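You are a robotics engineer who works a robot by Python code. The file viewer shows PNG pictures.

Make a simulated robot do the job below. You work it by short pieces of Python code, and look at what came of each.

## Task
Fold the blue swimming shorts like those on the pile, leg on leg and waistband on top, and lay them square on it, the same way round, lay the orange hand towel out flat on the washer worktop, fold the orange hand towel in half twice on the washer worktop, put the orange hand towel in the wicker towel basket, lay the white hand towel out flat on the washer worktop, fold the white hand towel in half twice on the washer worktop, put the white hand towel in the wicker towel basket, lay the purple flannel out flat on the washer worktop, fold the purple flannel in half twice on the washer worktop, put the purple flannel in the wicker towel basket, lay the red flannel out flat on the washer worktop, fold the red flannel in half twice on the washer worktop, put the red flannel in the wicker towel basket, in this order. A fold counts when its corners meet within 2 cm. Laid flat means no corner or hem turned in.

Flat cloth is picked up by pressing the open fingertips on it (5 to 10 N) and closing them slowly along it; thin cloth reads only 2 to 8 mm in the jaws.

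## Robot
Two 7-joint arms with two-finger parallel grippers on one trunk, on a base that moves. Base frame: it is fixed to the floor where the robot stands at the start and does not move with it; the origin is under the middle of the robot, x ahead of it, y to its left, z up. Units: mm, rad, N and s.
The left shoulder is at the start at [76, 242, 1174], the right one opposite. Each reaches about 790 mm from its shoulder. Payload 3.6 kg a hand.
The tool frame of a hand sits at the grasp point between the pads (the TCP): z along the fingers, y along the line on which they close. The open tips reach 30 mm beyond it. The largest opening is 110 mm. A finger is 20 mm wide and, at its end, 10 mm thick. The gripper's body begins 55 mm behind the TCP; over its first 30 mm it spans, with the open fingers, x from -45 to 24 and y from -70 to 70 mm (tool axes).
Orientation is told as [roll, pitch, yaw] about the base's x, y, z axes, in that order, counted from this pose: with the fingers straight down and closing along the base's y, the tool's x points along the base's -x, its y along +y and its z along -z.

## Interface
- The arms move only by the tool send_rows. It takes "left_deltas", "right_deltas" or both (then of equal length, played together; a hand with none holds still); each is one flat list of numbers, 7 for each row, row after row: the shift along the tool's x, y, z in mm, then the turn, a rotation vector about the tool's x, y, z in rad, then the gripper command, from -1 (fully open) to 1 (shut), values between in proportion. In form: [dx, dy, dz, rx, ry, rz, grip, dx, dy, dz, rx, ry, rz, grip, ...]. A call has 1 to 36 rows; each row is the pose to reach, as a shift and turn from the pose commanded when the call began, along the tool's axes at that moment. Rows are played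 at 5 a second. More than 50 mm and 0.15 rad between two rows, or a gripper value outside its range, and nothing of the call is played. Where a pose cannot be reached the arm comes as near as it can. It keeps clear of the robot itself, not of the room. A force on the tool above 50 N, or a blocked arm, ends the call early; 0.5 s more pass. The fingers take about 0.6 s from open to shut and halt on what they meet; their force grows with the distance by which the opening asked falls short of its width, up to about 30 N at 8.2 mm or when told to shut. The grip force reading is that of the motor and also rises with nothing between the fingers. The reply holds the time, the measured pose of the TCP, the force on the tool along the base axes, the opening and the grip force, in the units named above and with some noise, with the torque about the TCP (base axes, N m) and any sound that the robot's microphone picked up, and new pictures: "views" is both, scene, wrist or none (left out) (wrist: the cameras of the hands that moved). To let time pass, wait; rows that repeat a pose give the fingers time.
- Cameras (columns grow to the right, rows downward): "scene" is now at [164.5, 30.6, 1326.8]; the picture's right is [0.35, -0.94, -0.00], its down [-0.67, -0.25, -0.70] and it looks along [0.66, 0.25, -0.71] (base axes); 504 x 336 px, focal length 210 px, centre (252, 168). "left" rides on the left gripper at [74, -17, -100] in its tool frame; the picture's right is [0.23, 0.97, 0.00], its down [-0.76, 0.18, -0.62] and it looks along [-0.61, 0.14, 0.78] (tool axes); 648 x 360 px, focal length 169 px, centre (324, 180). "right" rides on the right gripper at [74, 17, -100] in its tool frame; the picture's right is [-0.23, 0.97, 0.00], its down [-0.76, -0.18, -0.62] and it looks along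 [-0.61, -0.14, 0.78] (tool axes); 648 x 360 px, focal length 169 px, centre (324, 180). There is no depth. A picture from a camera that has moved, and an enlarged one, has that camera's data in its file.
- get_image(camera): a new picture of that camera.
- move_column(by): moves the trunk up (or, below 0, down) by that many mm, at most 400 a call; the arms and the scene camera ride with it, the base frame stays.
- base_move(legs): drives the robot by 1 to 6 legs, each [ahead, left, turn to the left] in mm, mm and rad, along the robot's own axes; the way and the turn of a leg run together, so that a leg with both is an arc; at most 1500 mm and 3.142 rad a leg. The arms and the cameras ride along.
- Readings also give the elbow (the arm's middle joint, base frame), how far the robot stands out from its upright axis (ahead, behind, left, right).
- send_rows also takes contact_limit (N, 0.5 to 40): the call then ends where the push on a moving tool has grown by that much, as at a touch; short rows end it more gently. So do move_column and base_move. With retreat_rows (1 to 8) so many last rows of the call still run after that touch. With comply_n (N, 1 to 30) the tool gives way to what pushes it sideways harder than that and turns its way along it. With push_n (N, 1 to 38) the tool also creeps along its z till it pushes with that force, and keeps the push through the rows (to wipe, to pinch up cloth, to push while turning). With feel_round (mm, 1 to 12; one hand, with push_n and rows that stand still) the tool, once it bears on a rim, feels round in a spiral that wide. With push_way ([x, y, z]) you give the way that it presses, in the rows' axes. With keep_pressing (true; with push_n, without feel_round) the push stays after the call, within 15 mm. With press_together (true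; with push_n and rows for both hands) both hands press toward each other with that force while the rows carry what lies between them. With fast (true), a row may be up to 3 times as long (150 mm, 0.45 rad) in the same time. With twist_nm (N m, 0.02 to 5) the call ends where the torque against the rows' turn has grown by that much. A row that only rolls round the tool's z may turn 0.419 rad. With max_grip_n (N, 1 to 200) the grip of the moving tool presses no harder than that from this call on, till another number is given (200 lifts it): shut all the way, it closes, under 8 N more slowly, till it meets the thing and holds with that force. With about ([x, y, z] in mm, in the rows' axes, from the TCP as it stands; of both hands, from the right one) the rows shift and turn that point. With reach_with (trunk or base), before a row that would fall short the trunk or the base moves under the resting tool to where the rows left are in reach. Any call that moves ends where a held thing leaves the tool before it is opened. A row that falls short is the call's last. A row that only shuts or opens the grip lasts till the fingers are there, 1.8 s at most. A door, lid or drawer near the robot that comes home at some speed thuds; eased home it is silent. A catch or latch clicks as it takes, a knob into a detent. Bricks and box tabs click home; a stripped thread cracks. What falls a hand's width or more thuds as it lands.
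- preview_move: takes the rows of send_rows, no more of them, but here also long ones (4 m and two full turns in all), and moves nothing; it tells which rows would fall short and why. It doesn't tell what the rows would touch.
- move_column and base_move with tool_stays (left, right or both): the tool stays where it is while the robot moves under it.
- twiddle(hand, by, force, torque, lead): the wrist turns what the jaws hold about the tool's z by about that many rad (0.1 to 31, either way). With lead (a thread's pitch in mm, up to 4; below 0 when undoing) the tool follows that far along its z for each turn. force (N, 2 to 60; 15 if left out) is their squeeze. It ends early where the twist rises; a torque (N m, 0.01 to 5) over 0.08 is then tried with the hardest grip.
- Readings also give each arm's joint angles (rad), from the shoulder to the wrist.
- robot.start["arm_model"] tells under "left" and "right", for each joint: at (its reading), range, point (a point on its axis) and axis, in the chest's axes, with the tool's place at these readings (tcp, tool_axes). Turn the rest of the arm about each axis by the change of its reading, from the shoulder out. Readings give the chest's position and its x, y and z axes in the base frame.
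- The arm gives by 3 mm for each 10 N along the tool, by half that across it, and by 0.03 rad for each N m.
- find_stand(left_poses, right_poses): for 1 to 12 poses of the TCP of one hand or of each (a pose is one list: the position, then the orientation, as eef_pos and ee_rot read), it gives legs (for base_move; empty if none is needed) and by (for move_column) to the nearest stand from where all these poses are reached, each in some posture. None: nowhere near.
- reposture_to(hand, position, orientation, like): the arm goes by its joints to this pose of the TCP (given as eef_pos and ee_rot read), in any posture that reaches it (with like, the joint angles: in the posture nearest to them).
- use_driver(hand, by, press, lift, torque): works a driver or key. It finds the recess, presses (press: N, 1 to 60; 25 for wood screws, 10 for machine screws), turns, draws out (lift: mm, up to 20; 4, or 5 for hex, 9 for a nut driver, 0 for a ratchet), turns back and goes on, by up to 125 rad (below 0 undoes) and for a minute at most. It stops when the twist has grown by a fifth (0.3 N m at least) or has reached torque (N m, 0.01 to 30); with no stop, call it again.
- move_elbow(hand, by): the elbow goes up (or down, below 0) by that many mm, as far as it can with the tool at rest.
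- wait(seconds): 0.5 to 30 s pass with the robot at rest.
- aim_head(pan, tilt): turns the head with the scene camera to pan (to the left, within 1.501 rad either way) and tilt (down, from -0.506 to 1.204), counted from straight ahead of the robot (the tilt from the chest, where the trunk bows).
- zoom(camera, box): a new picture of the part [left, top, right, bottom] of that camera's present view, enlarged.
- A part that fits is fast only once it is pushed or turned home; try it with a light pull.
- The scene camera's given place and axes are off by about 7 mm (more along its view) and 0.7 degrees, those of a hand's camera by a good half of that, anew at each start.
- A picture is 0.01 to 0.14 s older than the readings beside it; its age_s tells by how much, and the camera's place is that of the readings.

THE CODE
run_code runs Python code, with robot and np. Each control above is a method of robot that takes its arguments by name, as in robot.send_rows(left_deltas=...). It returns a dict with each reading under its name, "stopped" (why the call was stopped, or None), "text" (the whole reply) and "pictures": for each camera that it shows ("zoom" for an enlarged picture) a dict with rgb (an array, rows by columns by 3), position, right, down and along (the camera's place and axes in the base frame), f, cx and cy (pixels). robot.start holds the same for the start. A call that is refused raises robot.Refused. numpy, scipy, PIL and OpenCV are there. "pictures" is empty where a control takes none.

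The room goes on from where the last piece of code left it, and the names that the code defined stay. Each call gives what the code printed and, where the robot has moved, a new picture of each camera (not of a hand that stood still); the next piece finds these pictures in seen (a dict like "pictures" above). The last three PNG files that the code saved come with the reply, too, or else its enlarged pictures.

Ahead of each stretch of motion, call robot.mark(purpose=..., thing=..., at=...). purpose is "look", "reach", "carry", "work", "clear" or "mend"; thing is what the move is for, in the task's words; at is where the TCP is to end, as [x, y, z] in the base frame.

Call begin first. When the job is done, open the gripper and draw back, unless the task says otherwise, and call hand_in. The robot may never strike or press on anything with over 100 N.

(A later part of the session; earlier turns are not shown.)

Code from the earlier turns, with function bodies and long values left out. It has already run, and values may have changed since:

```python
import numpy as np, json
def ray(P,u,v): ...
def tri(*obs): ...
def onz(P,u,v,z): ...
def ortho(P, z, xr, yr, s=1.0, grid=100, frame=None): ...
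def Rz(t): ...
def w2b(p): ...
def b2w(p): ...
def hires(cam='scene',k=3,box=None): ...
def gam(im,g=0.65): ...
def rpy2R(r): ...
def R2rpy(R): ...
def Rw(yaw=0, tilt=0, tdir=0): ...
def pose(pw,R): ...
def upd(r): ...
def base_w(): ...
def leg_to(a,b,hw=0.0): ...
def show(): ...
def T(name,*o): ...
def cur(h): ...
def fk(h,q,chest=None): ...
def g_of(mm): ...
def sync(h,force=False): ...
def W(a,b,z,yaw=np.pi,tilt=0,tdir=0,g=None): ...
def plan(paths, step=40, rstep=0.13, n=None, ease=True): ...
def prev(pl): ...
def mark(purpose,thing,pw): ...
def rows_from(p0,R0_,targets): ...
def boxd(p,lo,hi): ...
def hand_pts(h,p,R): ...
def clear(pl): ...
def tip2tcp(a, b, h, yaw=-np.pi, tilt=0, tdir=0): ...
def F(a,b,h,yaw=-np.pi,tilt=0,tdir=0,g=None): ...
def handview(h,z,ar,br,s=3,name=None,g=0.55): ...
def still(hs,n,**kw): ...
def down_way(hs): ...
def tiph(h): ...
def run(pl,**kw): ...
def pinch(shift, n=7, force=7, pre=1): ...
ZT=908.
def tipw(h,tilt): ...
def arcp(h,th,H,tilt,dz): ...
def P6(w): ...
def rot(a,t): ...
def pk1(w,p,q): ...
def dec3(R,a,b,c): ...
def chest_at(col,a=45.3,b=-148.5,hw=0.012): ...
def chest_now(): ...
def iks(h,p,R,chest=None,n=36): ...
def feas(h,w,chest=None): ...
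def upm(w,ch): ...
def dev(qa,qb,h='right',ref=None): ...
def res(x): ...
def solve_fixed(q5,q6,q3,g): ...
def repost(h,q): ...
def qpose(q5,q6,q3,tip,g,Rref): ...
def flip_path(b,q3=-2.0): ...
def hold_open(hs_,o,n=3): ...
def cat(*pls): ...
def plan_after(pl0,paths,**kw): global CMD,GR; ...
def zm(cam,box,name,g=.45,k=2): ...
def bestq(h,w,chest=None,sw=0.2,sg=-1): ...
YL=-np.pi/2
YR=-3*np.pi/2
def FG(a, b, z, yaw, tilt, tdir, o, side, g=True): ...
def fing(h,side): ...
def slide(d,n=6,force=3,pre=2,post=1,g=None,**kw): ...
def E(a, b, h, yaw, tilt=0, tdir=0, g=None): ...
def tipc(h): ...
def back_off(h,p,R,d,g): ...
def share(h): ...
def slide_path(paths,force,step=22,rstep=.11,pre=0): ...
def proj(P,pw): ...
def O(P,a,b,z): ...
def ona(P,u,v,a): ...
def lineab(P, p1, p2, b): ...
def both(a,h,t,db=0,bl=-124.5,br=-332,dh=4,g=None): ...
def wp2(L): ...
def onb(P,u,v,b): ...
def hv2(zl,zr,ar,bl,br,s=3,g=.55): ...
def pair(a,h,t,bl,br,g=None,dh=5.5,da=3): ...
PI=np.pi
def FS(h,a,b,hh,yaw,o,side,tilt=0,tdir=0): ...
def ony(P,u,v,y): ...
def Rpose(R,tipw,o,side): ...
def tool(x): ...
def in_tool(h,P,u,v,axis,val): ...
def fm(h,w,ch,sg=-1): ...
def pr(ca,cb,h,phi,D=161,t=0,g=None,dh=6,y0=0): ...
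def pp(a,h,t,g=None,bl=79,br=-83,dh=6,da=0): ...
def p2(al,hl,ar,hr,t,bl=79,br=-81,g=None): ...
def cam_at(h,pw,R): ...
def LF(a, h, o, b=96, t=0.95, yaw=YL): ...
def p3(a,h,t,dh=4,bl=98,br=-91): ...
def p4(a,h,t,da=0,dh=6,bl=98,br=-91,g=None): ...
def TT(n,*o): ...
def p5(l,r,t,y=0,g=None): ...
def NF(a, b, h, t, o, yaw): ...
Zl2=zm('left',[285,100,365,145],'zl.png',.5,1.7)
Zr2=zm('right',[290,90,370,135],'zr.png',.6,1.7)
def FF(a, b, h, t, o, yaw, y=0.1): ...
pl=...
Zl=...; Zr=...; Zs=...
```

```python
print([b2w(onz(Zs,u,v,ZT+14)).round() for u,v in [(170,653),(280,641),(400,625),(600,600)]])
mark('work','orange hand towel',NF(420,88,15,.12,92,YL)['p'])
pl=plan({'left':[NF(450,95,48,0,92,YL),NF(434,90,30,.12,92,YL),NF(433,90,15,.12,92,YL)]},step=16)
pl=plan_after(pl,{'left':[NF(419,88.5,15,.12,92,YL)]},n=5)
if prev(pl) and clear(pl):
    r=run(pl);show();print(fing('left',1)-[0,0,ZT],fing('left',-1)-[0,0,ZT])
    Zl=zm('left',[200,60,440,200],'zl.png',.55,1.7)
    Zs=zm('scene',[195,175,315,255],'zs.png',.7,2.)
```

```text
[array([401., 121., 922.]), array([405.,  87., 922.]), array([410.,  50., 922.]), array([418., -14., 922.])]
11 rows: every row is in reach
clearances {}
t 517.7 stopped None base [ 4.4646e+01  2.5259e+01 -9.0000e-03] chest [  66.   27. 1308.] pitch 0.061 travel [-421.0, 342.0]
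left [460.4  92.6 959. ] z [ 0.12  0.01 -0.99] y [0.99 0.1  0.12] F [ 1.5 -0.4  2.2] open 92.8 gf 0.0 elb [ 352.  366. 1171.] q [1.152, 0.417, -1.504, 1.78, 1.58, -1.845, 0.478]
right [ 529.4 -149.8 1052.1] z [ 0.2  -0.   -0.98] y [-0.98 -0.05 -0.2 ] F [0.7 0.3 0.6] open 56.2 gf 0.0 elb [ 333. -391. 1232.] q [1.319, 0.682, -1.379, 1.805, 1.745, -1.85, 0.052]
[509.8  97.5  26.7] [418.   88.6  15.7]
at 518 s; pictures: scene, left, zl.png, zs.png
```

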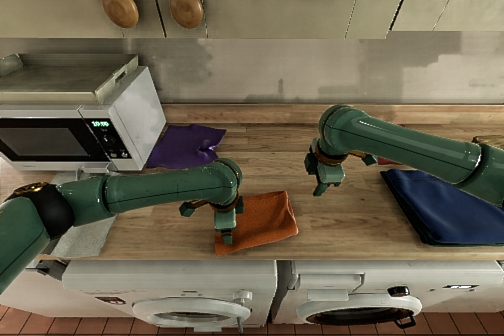

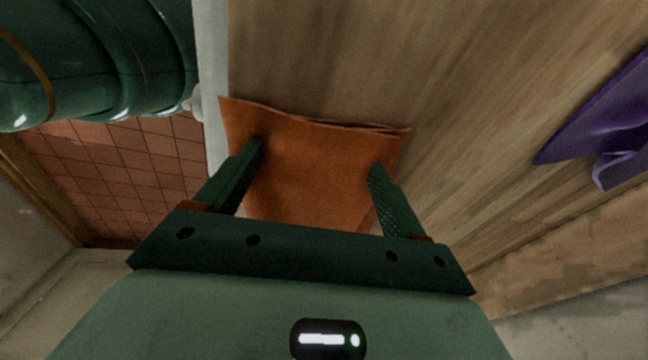

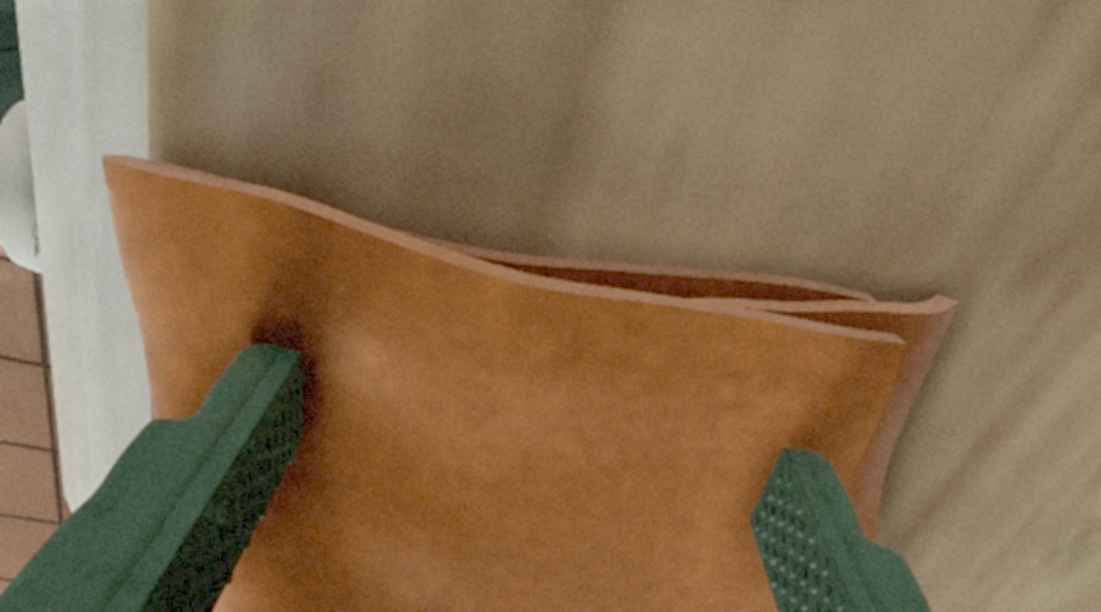

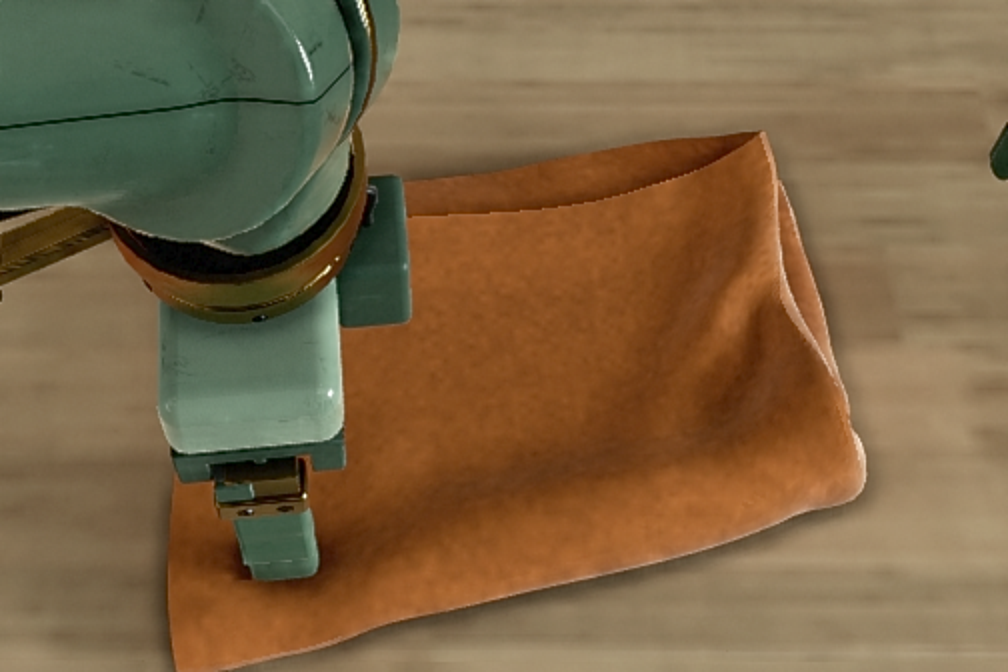

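```python
Zl2=zm('left',[360,105,440,150],'zl.png',.5,1.7)
for n,uv,z in (('L1',(874,300),9),('L3',(952,300),12),('L4',(902,343),19),('fold',(104,158),18)): print(n,b2w(onz(Zl,*uv,ZT+z)).round(1))
```

```text
L1 [520.6 128.3 917. ]
L3 [534.9 133.8 920. ]
L4 [524.8 124.5 927. ]
fold [380.9 116.  926. ]
at 518 s; pictures: zl.png
```

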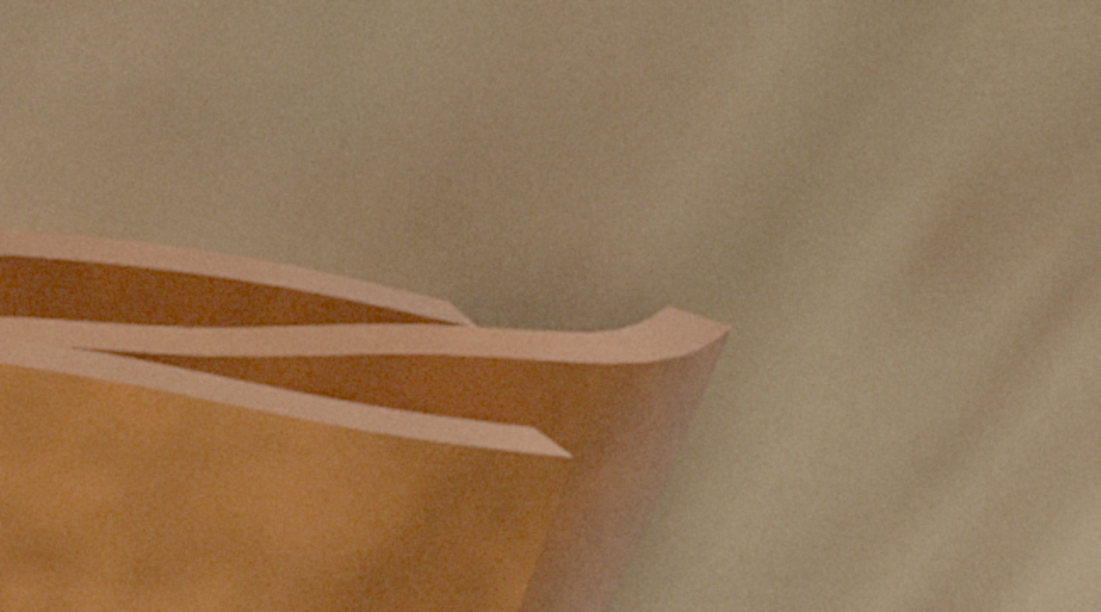

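```python
l1=b2w(onz(Zl2,463,315,ZT+9));l3=b2w(onz(Zl2,700,318,ZT+12));l4=b2w(onz(Zl2,550,440,ZT+21))
print(l1.round(1),l3.round(1),l4.round(1),np.linalg.norm(l1-l3).round(1),np.linalg.norm(l1-l4).round(1))
# earlier picture during the nudge: box [190,70,430,210]
A=cam_at('left',[508.5,108.1,956.8],Rw(YL+.1,-.3,.1));s=1101/252.;x0=310-126;y0=70
for n,(u,v),z in (('L1',(810,350),9),('L2',(797,361),14),('L2',(797,361),17),('L4',(807,440),22)):
    print(n,b2w(onz(A,x0+u/s,y0+v/s,ZT+z)).round(1))
print(Zl['f'],Zl['cx'],Zl['cy'])
```

```text
[520.  128.6 917. ] [534.  133.7 920. ] [522.2 126.  929. ] 15.2 12.5
L1 [533.4 123.6 917. ]
L2 [531.7 122.6 922. ]
L2 [531.3 124.  925. ]
L4 [539.9 112.5 930. ]
740.6899999999999 568.3100000000001 524.62
at 518 s; pictures: none, as the robot has not moved
```

```python
y0=.225-PI
mark('reach','orange hand towel',E(478,13,20,y0)['p'])
L=[(NF(421,88,45,.1,92,YL),E(520,-200,130,YR,.3,0)),(E(472,50,62,-2.25,0,0,110),E(470,-250,150,YR,.5,0)),(E(478,13,42,y0,0,0,110),E(430,-270,150,YR,.7,0,90))]
pl=plan(wp2(L),step=25,rstep=.13)
if prev(pl) and clear(pl):
    r=run(pl);r=upd(robot.wait(seconds=1.0));show()
    Zs=zm('scene',[195,175,315,255],'zs.png',.7,2.)
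    PL=handview('left',ZT+20,(360,620),(-130,160),3,'l.png',.6)
```

```text
15 rows: right hand would fall short: row 13, 14, 15 (row 13: joint 4 at its end (1 is at the shoulder); short by 5.0 mm and 0.017 rad; the last pose is in reach with the trunk moved by 50.0 mm; with reach_with the robot looks for a place from which the rows are in reach)
at 518 s; pictures: scene
```

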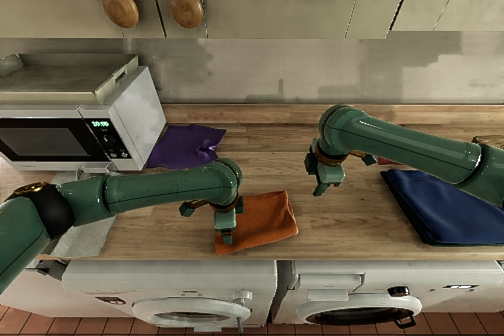

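```python
L=[(NF(421,88,45,.1,92,YL),E(525,-180,115,YR,.3,0)),(E(472,50,62,-2.25,0,0,110),E(500,-225,110,YR,.45,0)),(E(478,13,42,y0,0,0,110),E(480,-240,100,YR,.55,0,90))]
pl=plan(wp2(L),step=25,rstep=.13)
if prev(pl) and clear(pl):
    r=run(pl);r=upd(robot.wait(seconds=1.0));show()
    Zs=zm('scene',[195,175,315,255],'zs.png',.7,2.)
    PL=handview('left',ZT+24,(360,620),(-130,160),3,'l.png',.6)
```

```text
14 rows: every row is in reach
clearances {}
t 521.9 stopped None base [ 4.4646e+01  2.5259e+01 -9.0000e-03] chest [  66.   27. 1308.] pitch 0.061 travel [-421.0, 342.0]
left [476.6  13.1 980.1] z [-0.  0. -1.] y [ 0.22 -0.98 -0.  ] F [ 0.1 -0.3  0.2] open 107.7 gf 0.1 elb [ 367.  281. 1168.] q [1.15, 0.138, -1.381, 1.464, 1.747, -1.998, -0.986]
right [ 464.4 -240.  1032.9] z [ 0.52  0.   -0.85] y [-0.85  0.   -0.52] F [0.5 0.  0.6] open 90.2 gf 0.0 elb [ 218. -487. 1227.] q [1.054, 1.136, -1.344, 2.283, 1.127, -1.524, 0.099]
at 522 s; pictures: scene, right, left, zs.png, l.png
```

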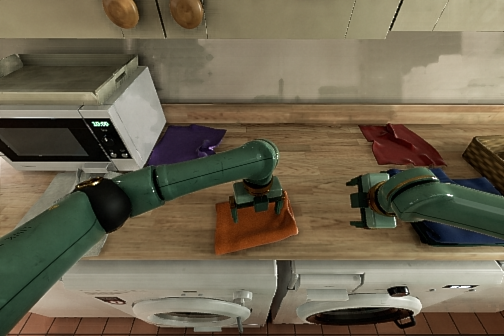

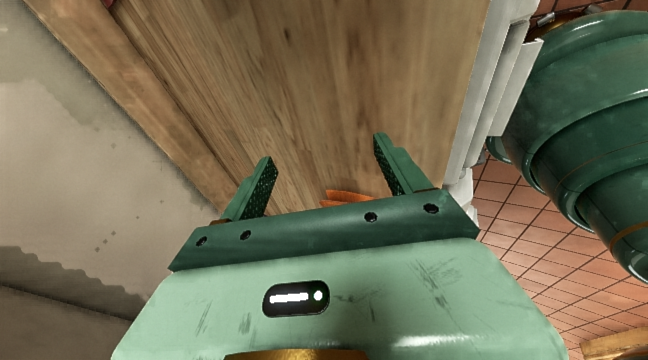

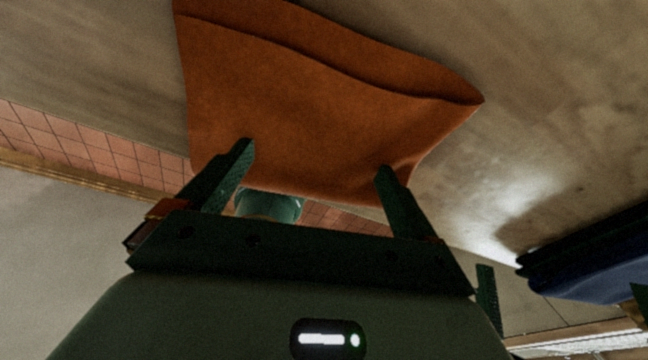

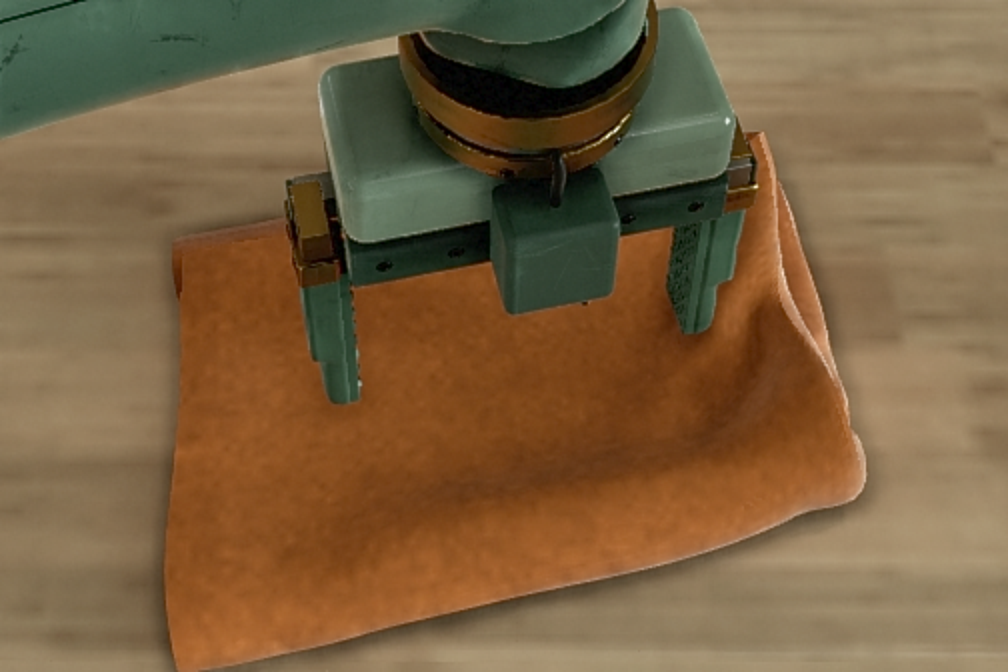

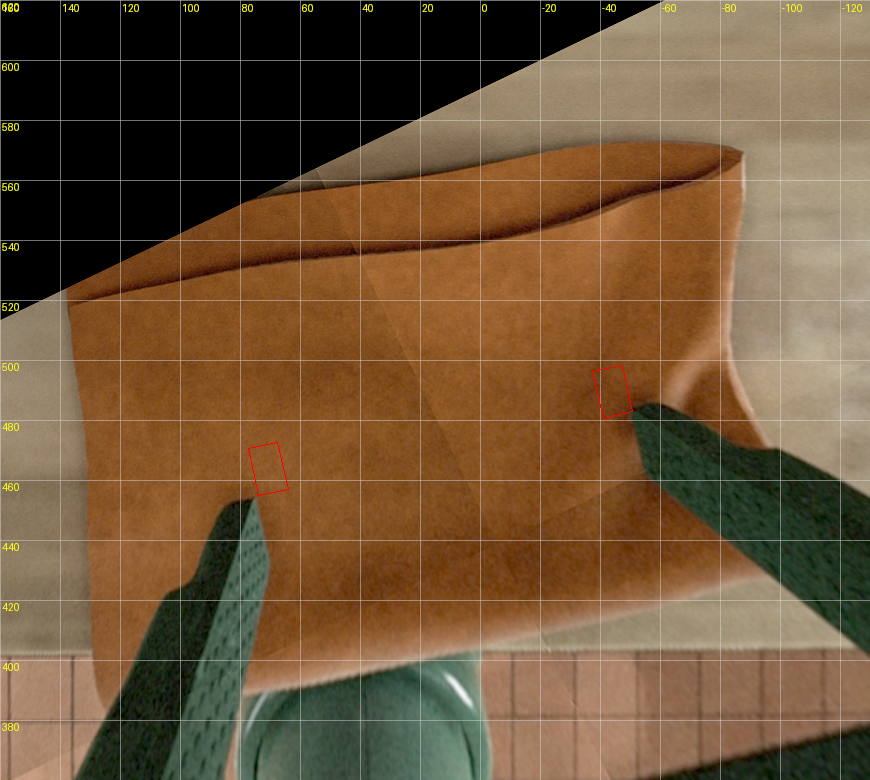

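```python
r=run(plan({'left':[E(476,17,17,y0,0,0,110)]},n=3))
mark('carry','orange hand towel',E(460,5,15,y0+1.4)['p'])
z0=tipc('left')[2]
r=slide_path({'left':[E(478,13,z0,y0+.5),E(470,9,z0,y0+1.0),E(460,5,z0,y0+1.4)]},force=4,step=20,rstep=.1,pre=3);show();print(tipc('left'))
Zs=zm('scene',[185,175,335,290],'zs.png',.7,2.)
Zl=zm('left',[160,20,480,200],'zl.png',.55,1.7)
```

```text
19 rows: every row is in reach
t 527.1 stopped None base [ 4.4646e+01  2.5259e+01 -9.0000e-03] chest [  66.   27. 1308.] pitch 0.061 travel [-421.0, 342.0]
left [458.5   5.2 953.7] z [ 0.  0. -1.] y [1.   0.05 0.  ] F [1.3 0.  4.2] open 107.7 gf 0.0 elb [ 365.  278. 1163.] q [1.145, 0.131, -1.477, 1.477, 1.688, -1.883, 0.414]
right [ 464.2 -240.1 1033. ] z [ 0.52  0.   -0.85] y [-0.85  0.   -0.52] F [0.6 0.2 0.6] open 90.2 gf 0.1 elb [ 218. -487. 1227.] q [1.052, 1.136, -1.344, 2.283, 1.127, -1.524, 0.099]
[458.6   5.3  15.7]
at 527 s; pictures: scene, left, zs.png, zl.png
```

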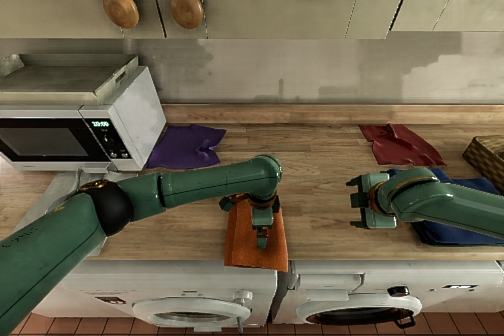

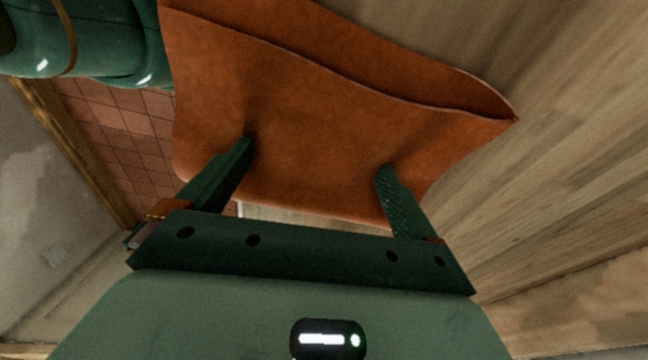

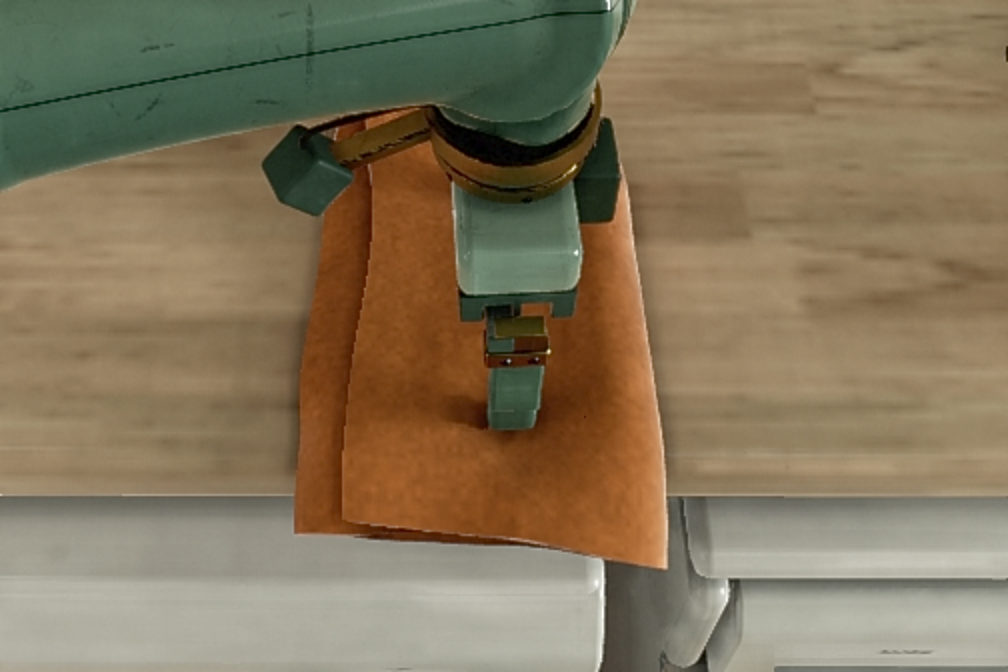

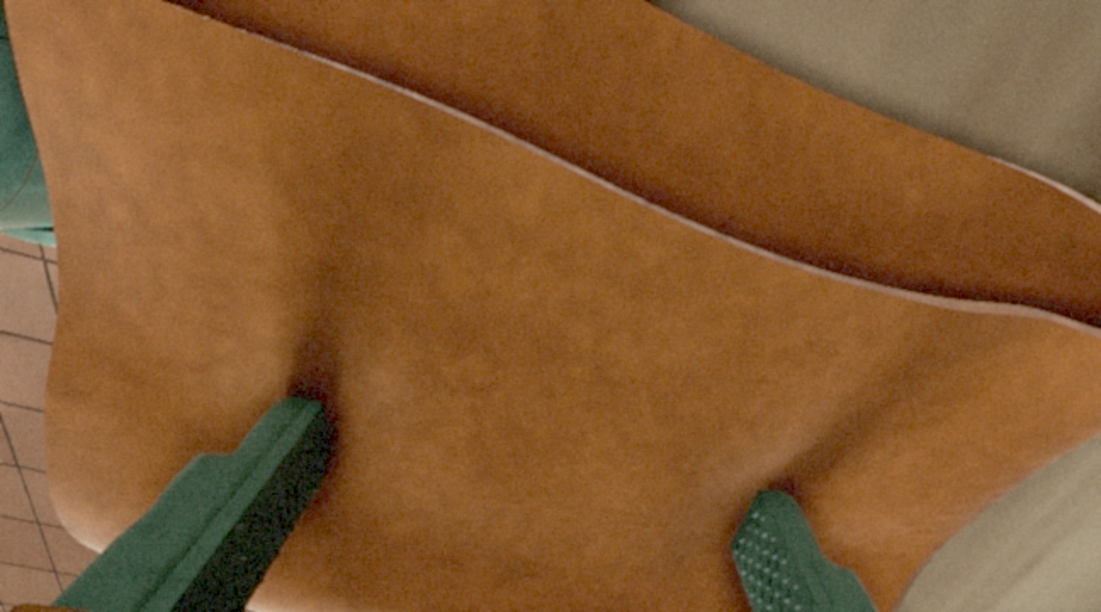

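```python
mark('clear','orange hand towel',E(440,130,70,YL)['p'])
pl=plan({'left':[E(458,8,45,YL+.05,0,0),E(440,110,60,YL,0,0,80)]},step=25)
if prev(pl) and clear(pl):
    r=run(pl);show()
    Zs=zm('scene',[205,225,305,285],'zs.png',.7,2.)
    Zl=zm('left',[180,80,440,220],'zl.png',.55,1.7)
```

```text
7 rows: every row is in reach
clearances {}
t 529.2 stopped None base [ 4.4646e+01  2.5259e+01 -9.0000e-03] chest [  66.   27. 1308.] pitch 0.061 travel [-421.0, 342.0]
left [440.5 110.4 997.3] z [-0. -0. -1.] y [ 1.  0. -0.] F [ 0.5 -0.4  0.1] open 79.6 gf 0.0 elb [ 354.  387. 1193.] q [1.213, 0.487, -1.459, 1.862, 1.827, -1.939, 0.421]
right [ 464.3 -240.2 1032.9] z [ 0.52  0.   -0.85] y [-0.85  0.   -0.52] F [ 0.5 -0.1  0.6] open 90.2 gf 0.0 elb [ 218. -487. 1227.] q [1.052, 1.136, -1.344, 2.283, 1.127, -1.524, 0.099]
at 529 s; pictures: scene, left, zs.png, zl.png
```

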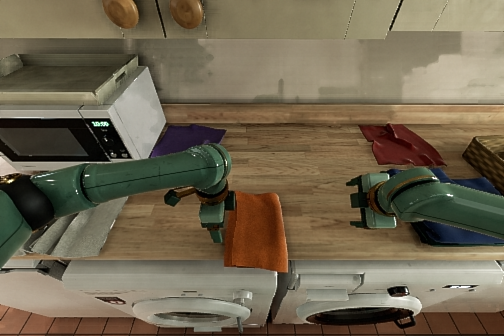

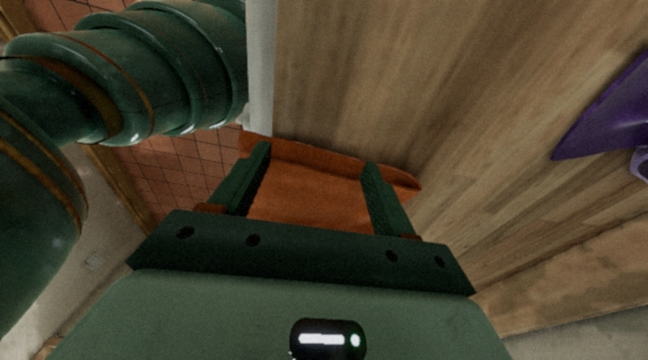

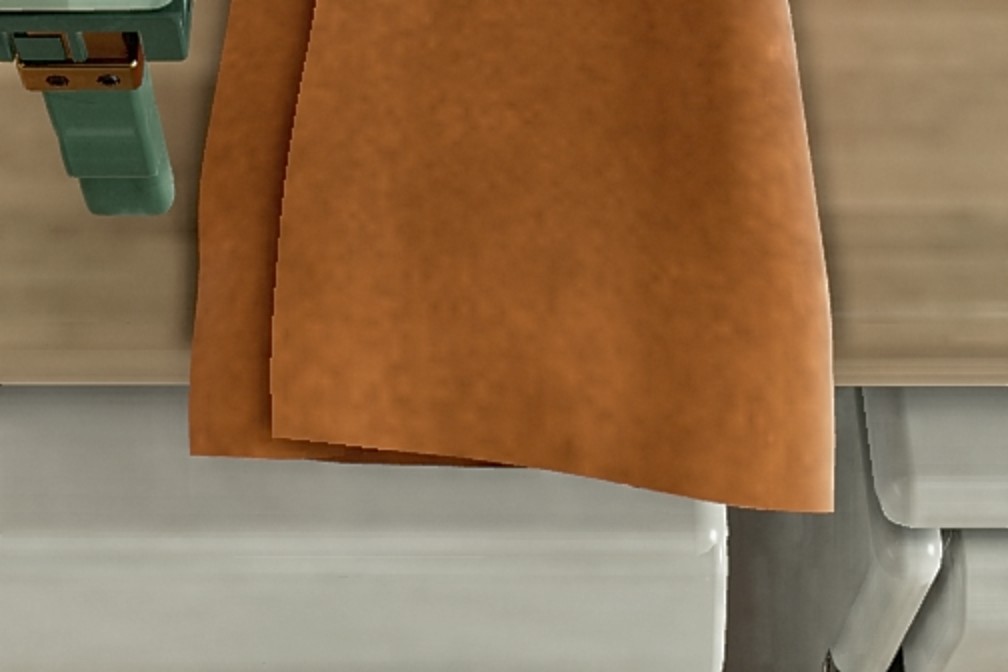

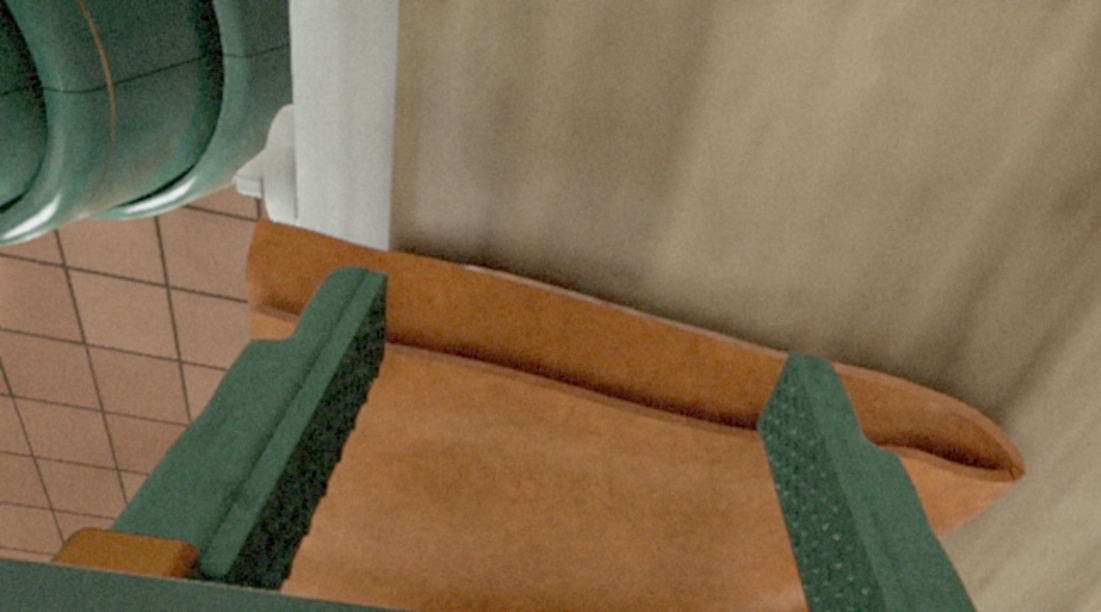

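```python
print([b2w(onz(Zs,u,v,ZT+8)).round() for u,v in [(191,455),(273,437),(520,467),(833,511)]])
mark('reach','orange hand towel',E(372,20,18,YR,.95,0)['p'])
r=upd(robot.move_column(by=125));sync('left',True);sync('right',True);print(tipc('left'),tipc('right'))
def LFr(a,h,o,b,t=.95): return LF(a,h,o,b,t,YR)
L=[(E(445,170,190,YL,0.1,0),E(400,-130,150,YR,.8,0,90)),(E(450,230,195,YL,.2,0),E(335,-10,40,YR,.95,0,90)),(E(450,250,195,YL,.25,0),LFr(318,-42,90,22))]
pl=plan(wp2(L),step=36)
if prev(pl) and clear(pl):
    r=run(pl);show()
    Zr=zm('right',[200,80,440,215],'zr.png',.6,1.7)
    Zs=zm('scene',[205,215,315,295],'zs.png',.7,2.)
```

```text
[array([356.,  95., 916.]), array([360.,  75., 916.]), array([353.,  14., 916.]), array([342., -62., 916.])]
[440.8 109.3 183.5] [ 480.1 -240.2  223.5]
13 rows: right hand would fall short: row 8, 9, 10 (row 8: the arm would meet the robot's body; short by 20.0 mm and 0.017 rad; another posture of the arm reaches the last pose; with reach_with the robot looks for a place from which the rows are in reach)
at 531 s; pictures: scene, right, left
```

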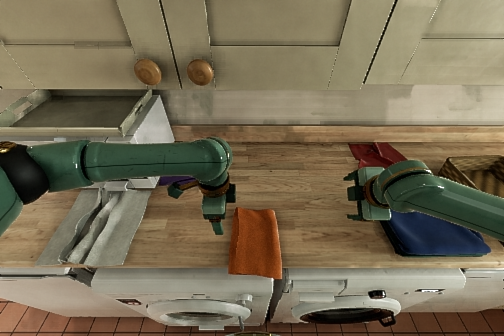

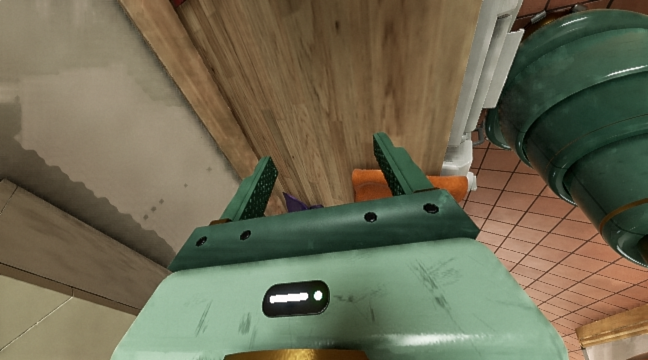

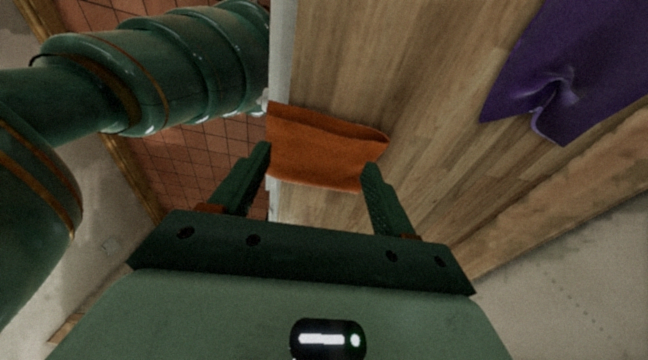

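```python
L=[(E(445,170,190,YL,0.1,0),E(415,-190,130,YR,.75,0,90)),(E(450,230,195,YL,.2,0),E(352,-120,15,YR,.92,0,90)),(E(450,250,195,YL,.25,0),LFr(318,-46,90,22))]
pl=plan(wp2(L),step=36)
if prev(pl) and clear(pl):
    r=run(pl);show()
    Zr=zm('right',[200,80,440,215],'zr.png',.6,1.7)
    Zs=zm('scene',[205,215,315,295],'zs.png',.7,2.)
```

```text
14 rows: every row is in reach
clearances {}
t 534.7 stopped None base [ 4.4646e+01  2.5259e+01 -9.0000e-03] chest [  50.   27. 1433.] pitch 0.016 travel [-546.0, 217.0]
left [ 442.   251.1 1132.5] z [ 0.24 -0.01 -0.97] y [ 0.97 -0.    0.24] F [ 0.1 -0.6  0.2] open 79.6 gf 0.0 elb [ 267.  505. 1373.] q [1.293, 0.956, -1.628, 2.117, 1.504, -1.573, 0.136]
right [319.1  23.6 919.1] z [ 0.81 -0.   -0.59] y [-0.59  0.   -0.81] F [0.5 0.2 0.4] open 90.2 gf 0.0 elb [ 123. -246. 1126.] q [0.187, 0.192, -1.491, 1.508, -0.316, -1.581, 0.588]
at 535 s; pictures: scene, right, left, zr.png, zs.png
```

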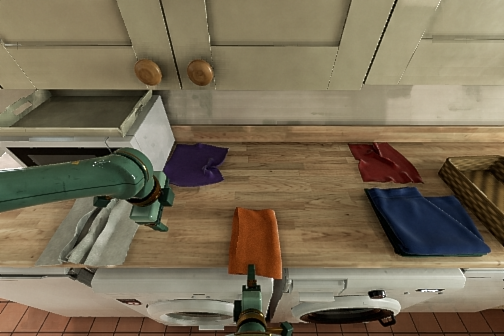

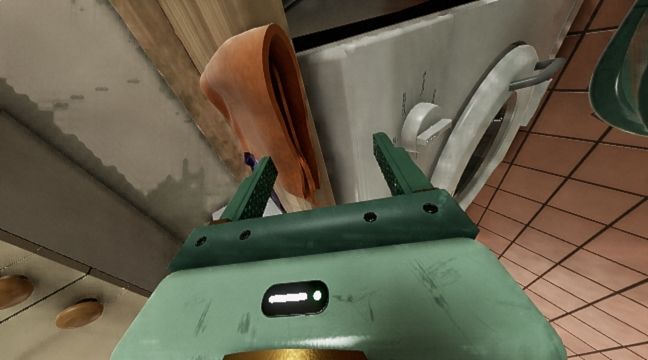

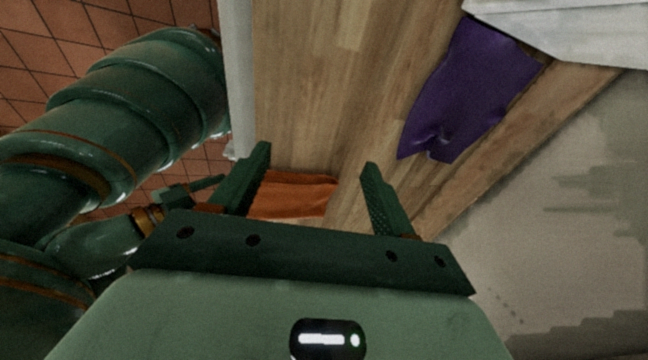

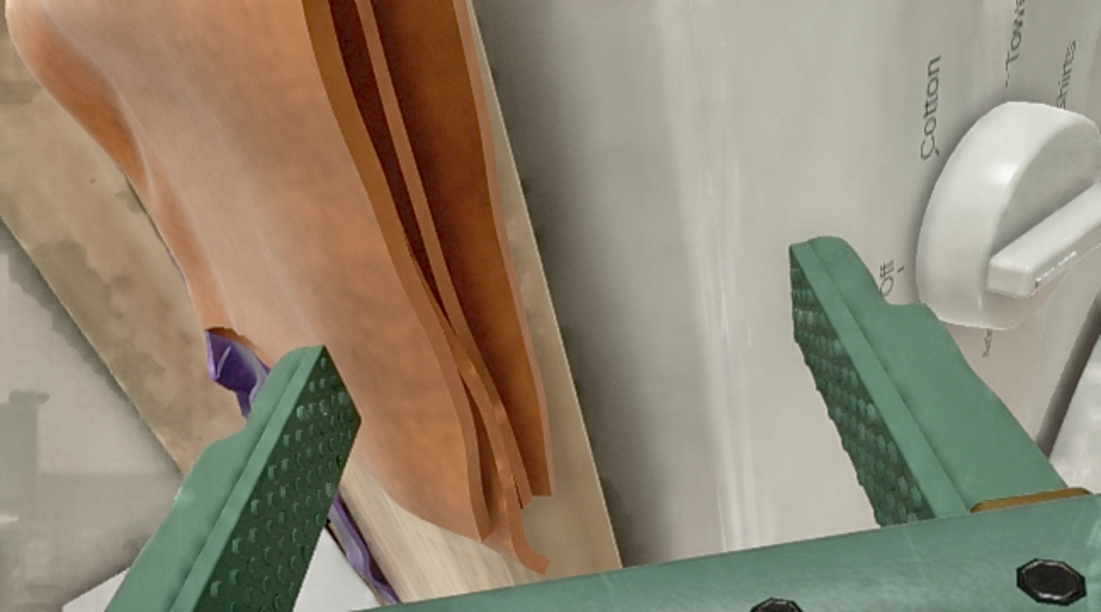

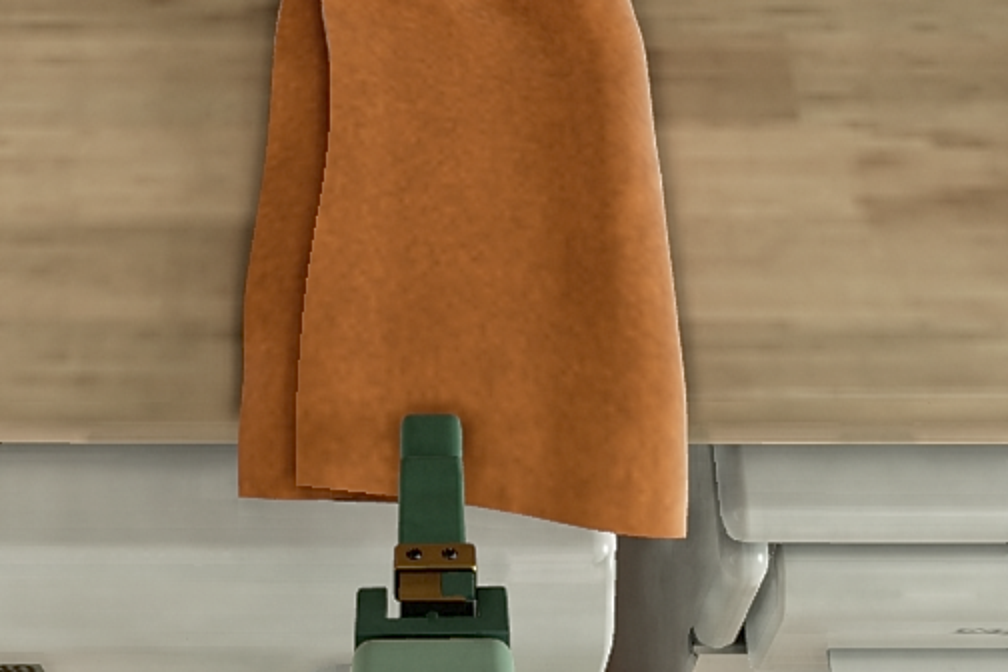

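```python
l4=TT('L4',(Zs,297,485),(Zr,483,540));l3=TT('L3',(Zs,240,497),(Zr,541,572))
for a in (358,362,366,370):
    print(a,'L1',ona(Zr,542,496,a)-[0,0,ZT],'L2',ona(Zr,527,506,a)-[0,0,ZT],'L3',ona(Zr,541,572,a)-[0,0,ZT],'L4',ona(Zr,483,540,a)-[0,0,ZT])
print(b2w(Zr['position'])-[0,0,ZT])
Zr2=zm('right',[275,165,347,205],'zr.png',.6,1.7)
```

```text
L4 [359.5  72.   19.2] [3.2 3.2]
L3 [359.6  92.8   8.3] [3.5 3.5]
358 L1 [358.   65.2   3.4] L2 [358.   65.2   7.8] L3 [358.   86.2  10.3] L4 [358.   66.4  20.7]
362 L1 [362.   68.8   1.8] L2 [362.   68.8   6.3] L3 [362.   90.4   8.9] L4 [362.   70.1  19.6]
366 L1 [3.66e+02 7.23e+01 2.00e-01] L2 [366.   72.4   4.8] L3 [366.   94.6   7.5] L4 [366.   73.7  18.5]
370 L1 [370.   75.9  -1.4] L2 [370.   75.9   3.4] L3 [370.   98.8   6.1] L4 [370.   77.3  17.4]
[228.5330608  -50.66527532  55.5       ]
at 535 s; pictures: zr.png
```

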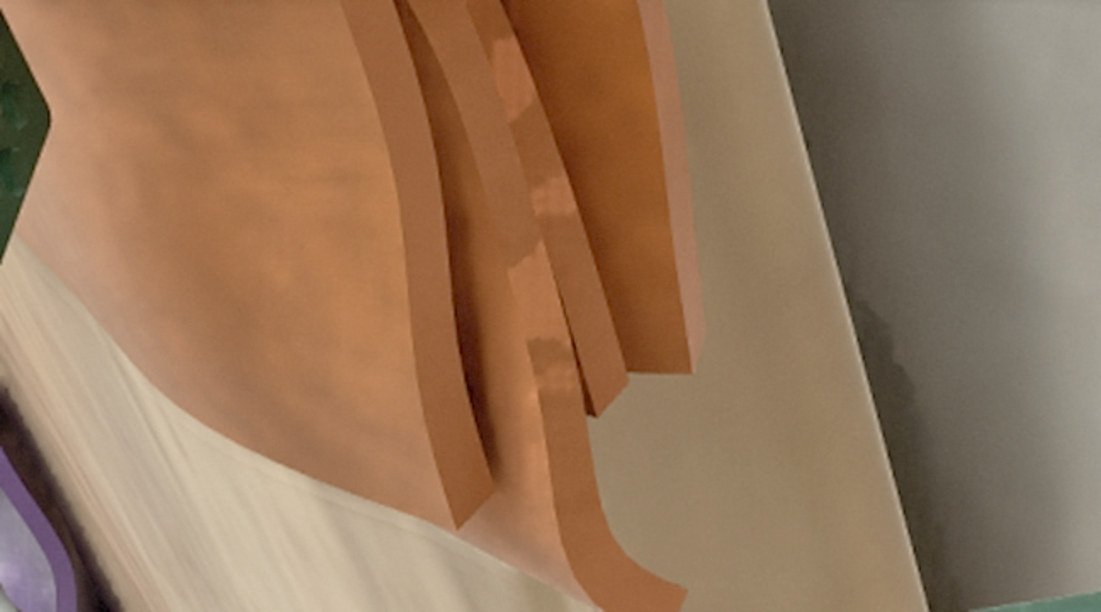

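```python
pl=plan({'right':[LFr(355,-38,90,30),LFr(377,-29,88,32),LFr(378,-12,64,32),LFr(380,2,40,32),LFr(381,11,22,32),LFr(381,13,13,32)]},step=12)
p,R,g=pl['right'][-1];pl['right']+=[(p,R,1.0)]
if prev(pl):
    r=run(pl);show();print(tipc('right'))
    Zr=zm('right',[220,20,460,215],'zr.png',.6,1.7)
    Zs=zm('scene',[205,200,315,295],'zs.png',.7,2.)
```

```text
10 rows: every row is in reach
t 537.6 stopped None base [ 4.4646e+01  2.5259e+01 -9.0000e-03] chest [  50.   27. 1433.] pitch 0.016 travel [-546.0, 217.0]
left [ 442.2  251.3 1132.5] z [ 0.24 -0.01 -0.97] y [ 0.97 -0.    0.24] F [ 0.4 -0.5  0. ] open 79.6 gf 0.1 elb [ 267.  505. 1373.] q [1.293, 0.956, -1.628, 2.117, 1.503, -1.573, 0.136]
right [359.6  31.5 943.8] z [ 0.81 -0.   -0.58] y [-0.58  0.   -0.81] F [1.5 0.1 2.7] open 10.3 gf 28.0 elb [ 147. -242. 1131.] q [0.262, 0.176, -1.447, 1.538, -0.234, -1.581, 0.508]
[384.1  31.4  18.4]
at 538 s; pictures: scene, right, zr.png, zs.png
```

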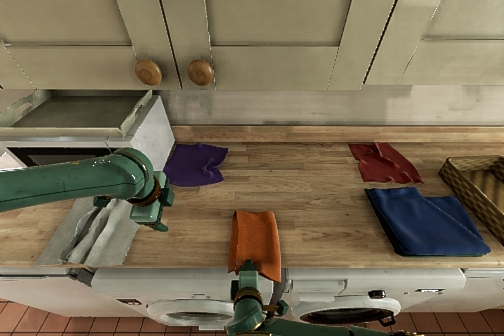

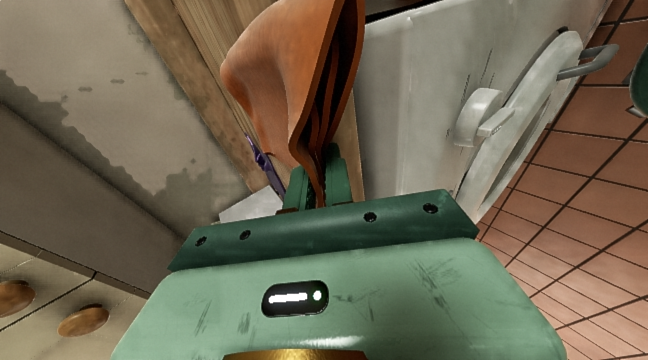

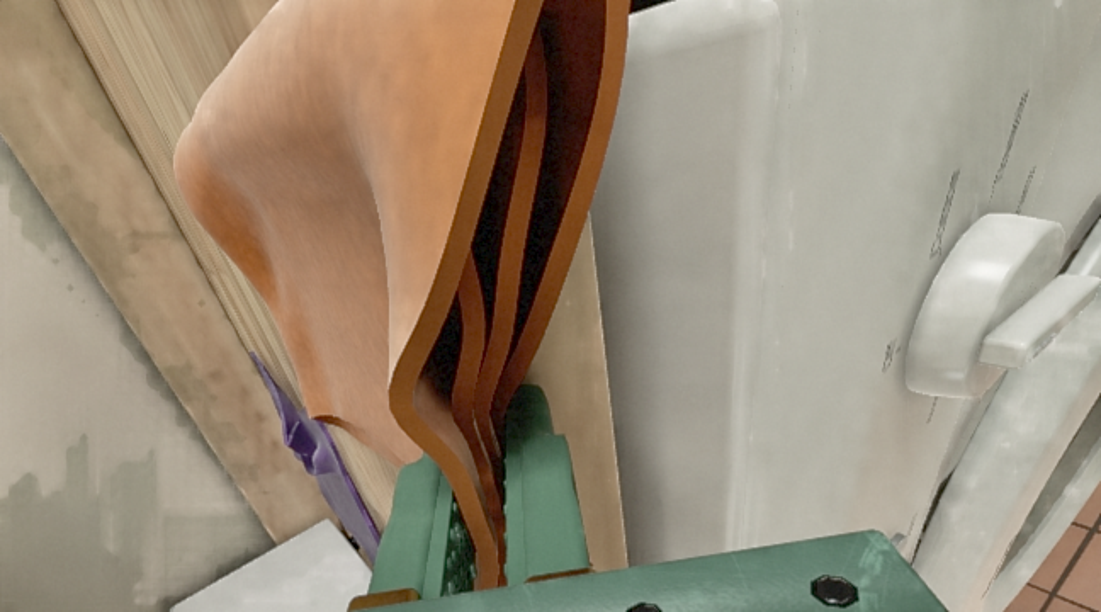

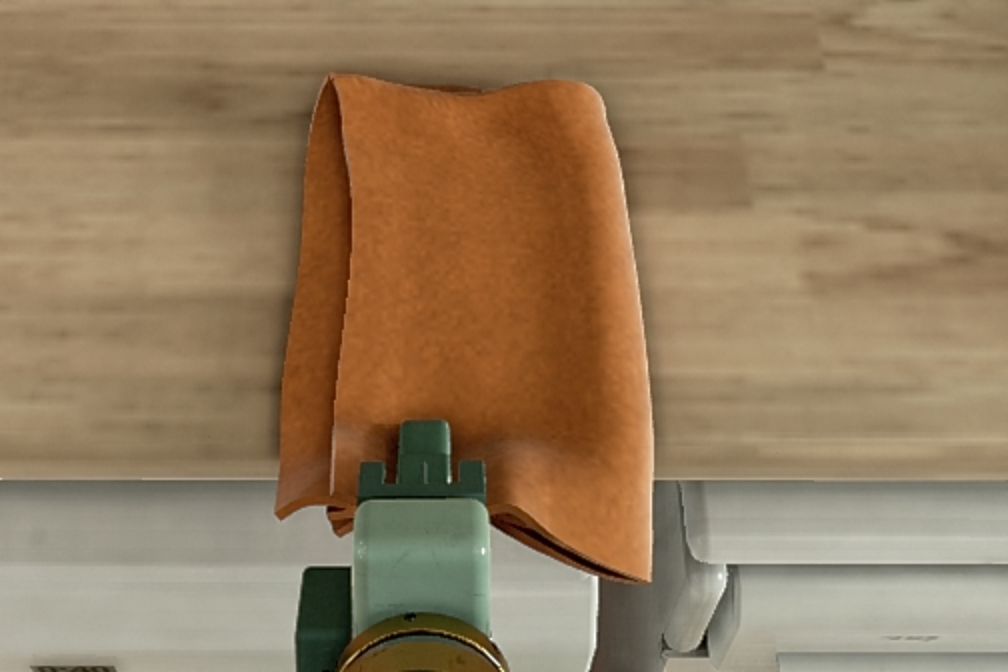

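```python
mark('carry','orange hand towel',E(520,-850,25,YR)['p'])
L=[E(420,28,90,YR,.9,0),E(475,15,210,YR,.8,0),E(505,-70,315,YR,.65,0),E(520,-170,335,YR,.6,0)]
pl=plan({'right':L},step=36)
if prev(pl) and clear(pl):
    r=run(pl);show()
    r=upd(robot.base_move(legs=[leg_to(38,-660,0.0)]));sync('left',True);sync('right',True);show();print(tipc('right'))
    Zs=zm('scene',[220,130,440,280],'zs.png',.7,2.2)
    Zr=zm('right',[200,0,560,215],'zr.png',.6,1.7)
```

```text
15 rows: every row is in reach
clearances {}
t 541.9 stopped None base [ 4.4646e+01  2.5259e+01 -9.0000e-03] chest [  50.   27. 1433.] pitch 0.016 travel [-546.0, 217.0]
left [ 442.3  251.4 1132.4] z [ 0.24 -0.01 -0.97] y [ 0.97 -0.    0.24] F [ 0.2 -0.4  0. ] open 79.6 gf 0.1 elb [ 267.  505. 1372.] q [1.295, 0.956, -1.628, 2.119, 1.506, -1.574, 0.136]
right [ 502.6 -170.  1267.6] z [ 0.56 -0.   -0.83] y [-0.83 -0.   -0.56] F [ 0.8 -0.  -0.1] open 10.1 gf 28.1 elb [ 281. -415. 1319.] q [1.03, 0.761, -0.942, 2.18, 1.522, -2.136, 0.25]
t 546.9 stopped None base [ 3.9166e+01 -6.5583e+02  6.0000e-03] chest [  45. -659. 1432.] pitch 0.016 travel [-546.0, 217.0]
left [ 434.4 -430.6 1132.7] z [ 0.25 -0.   -0.97] y [0.97 0.01 0.25] F [ 0.1 -0.3  0.1] open 79.6 gf 0.0 elb [ 257. -177. 1372.] q [1.293, 0.958, -1.628, 2.124, 1.496, -1.576, 0.145]
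right [ 499.4 -850.8 1267.1] z [ 0.56  0.01 -0.83] y [-0.83 -0.01 -0.56] F [ 0.4  0.3 -0.1] open 10.1 gf 27.5 elb [  281. -1097.  1319.] q [1.028, 0.761, -0.941, 2.18, 1.52, -2.135, 0.248]
[ 516.4 -850.7  334.3]
at 548 s; pictures: scene, right, left, zs.png, zr.png
```

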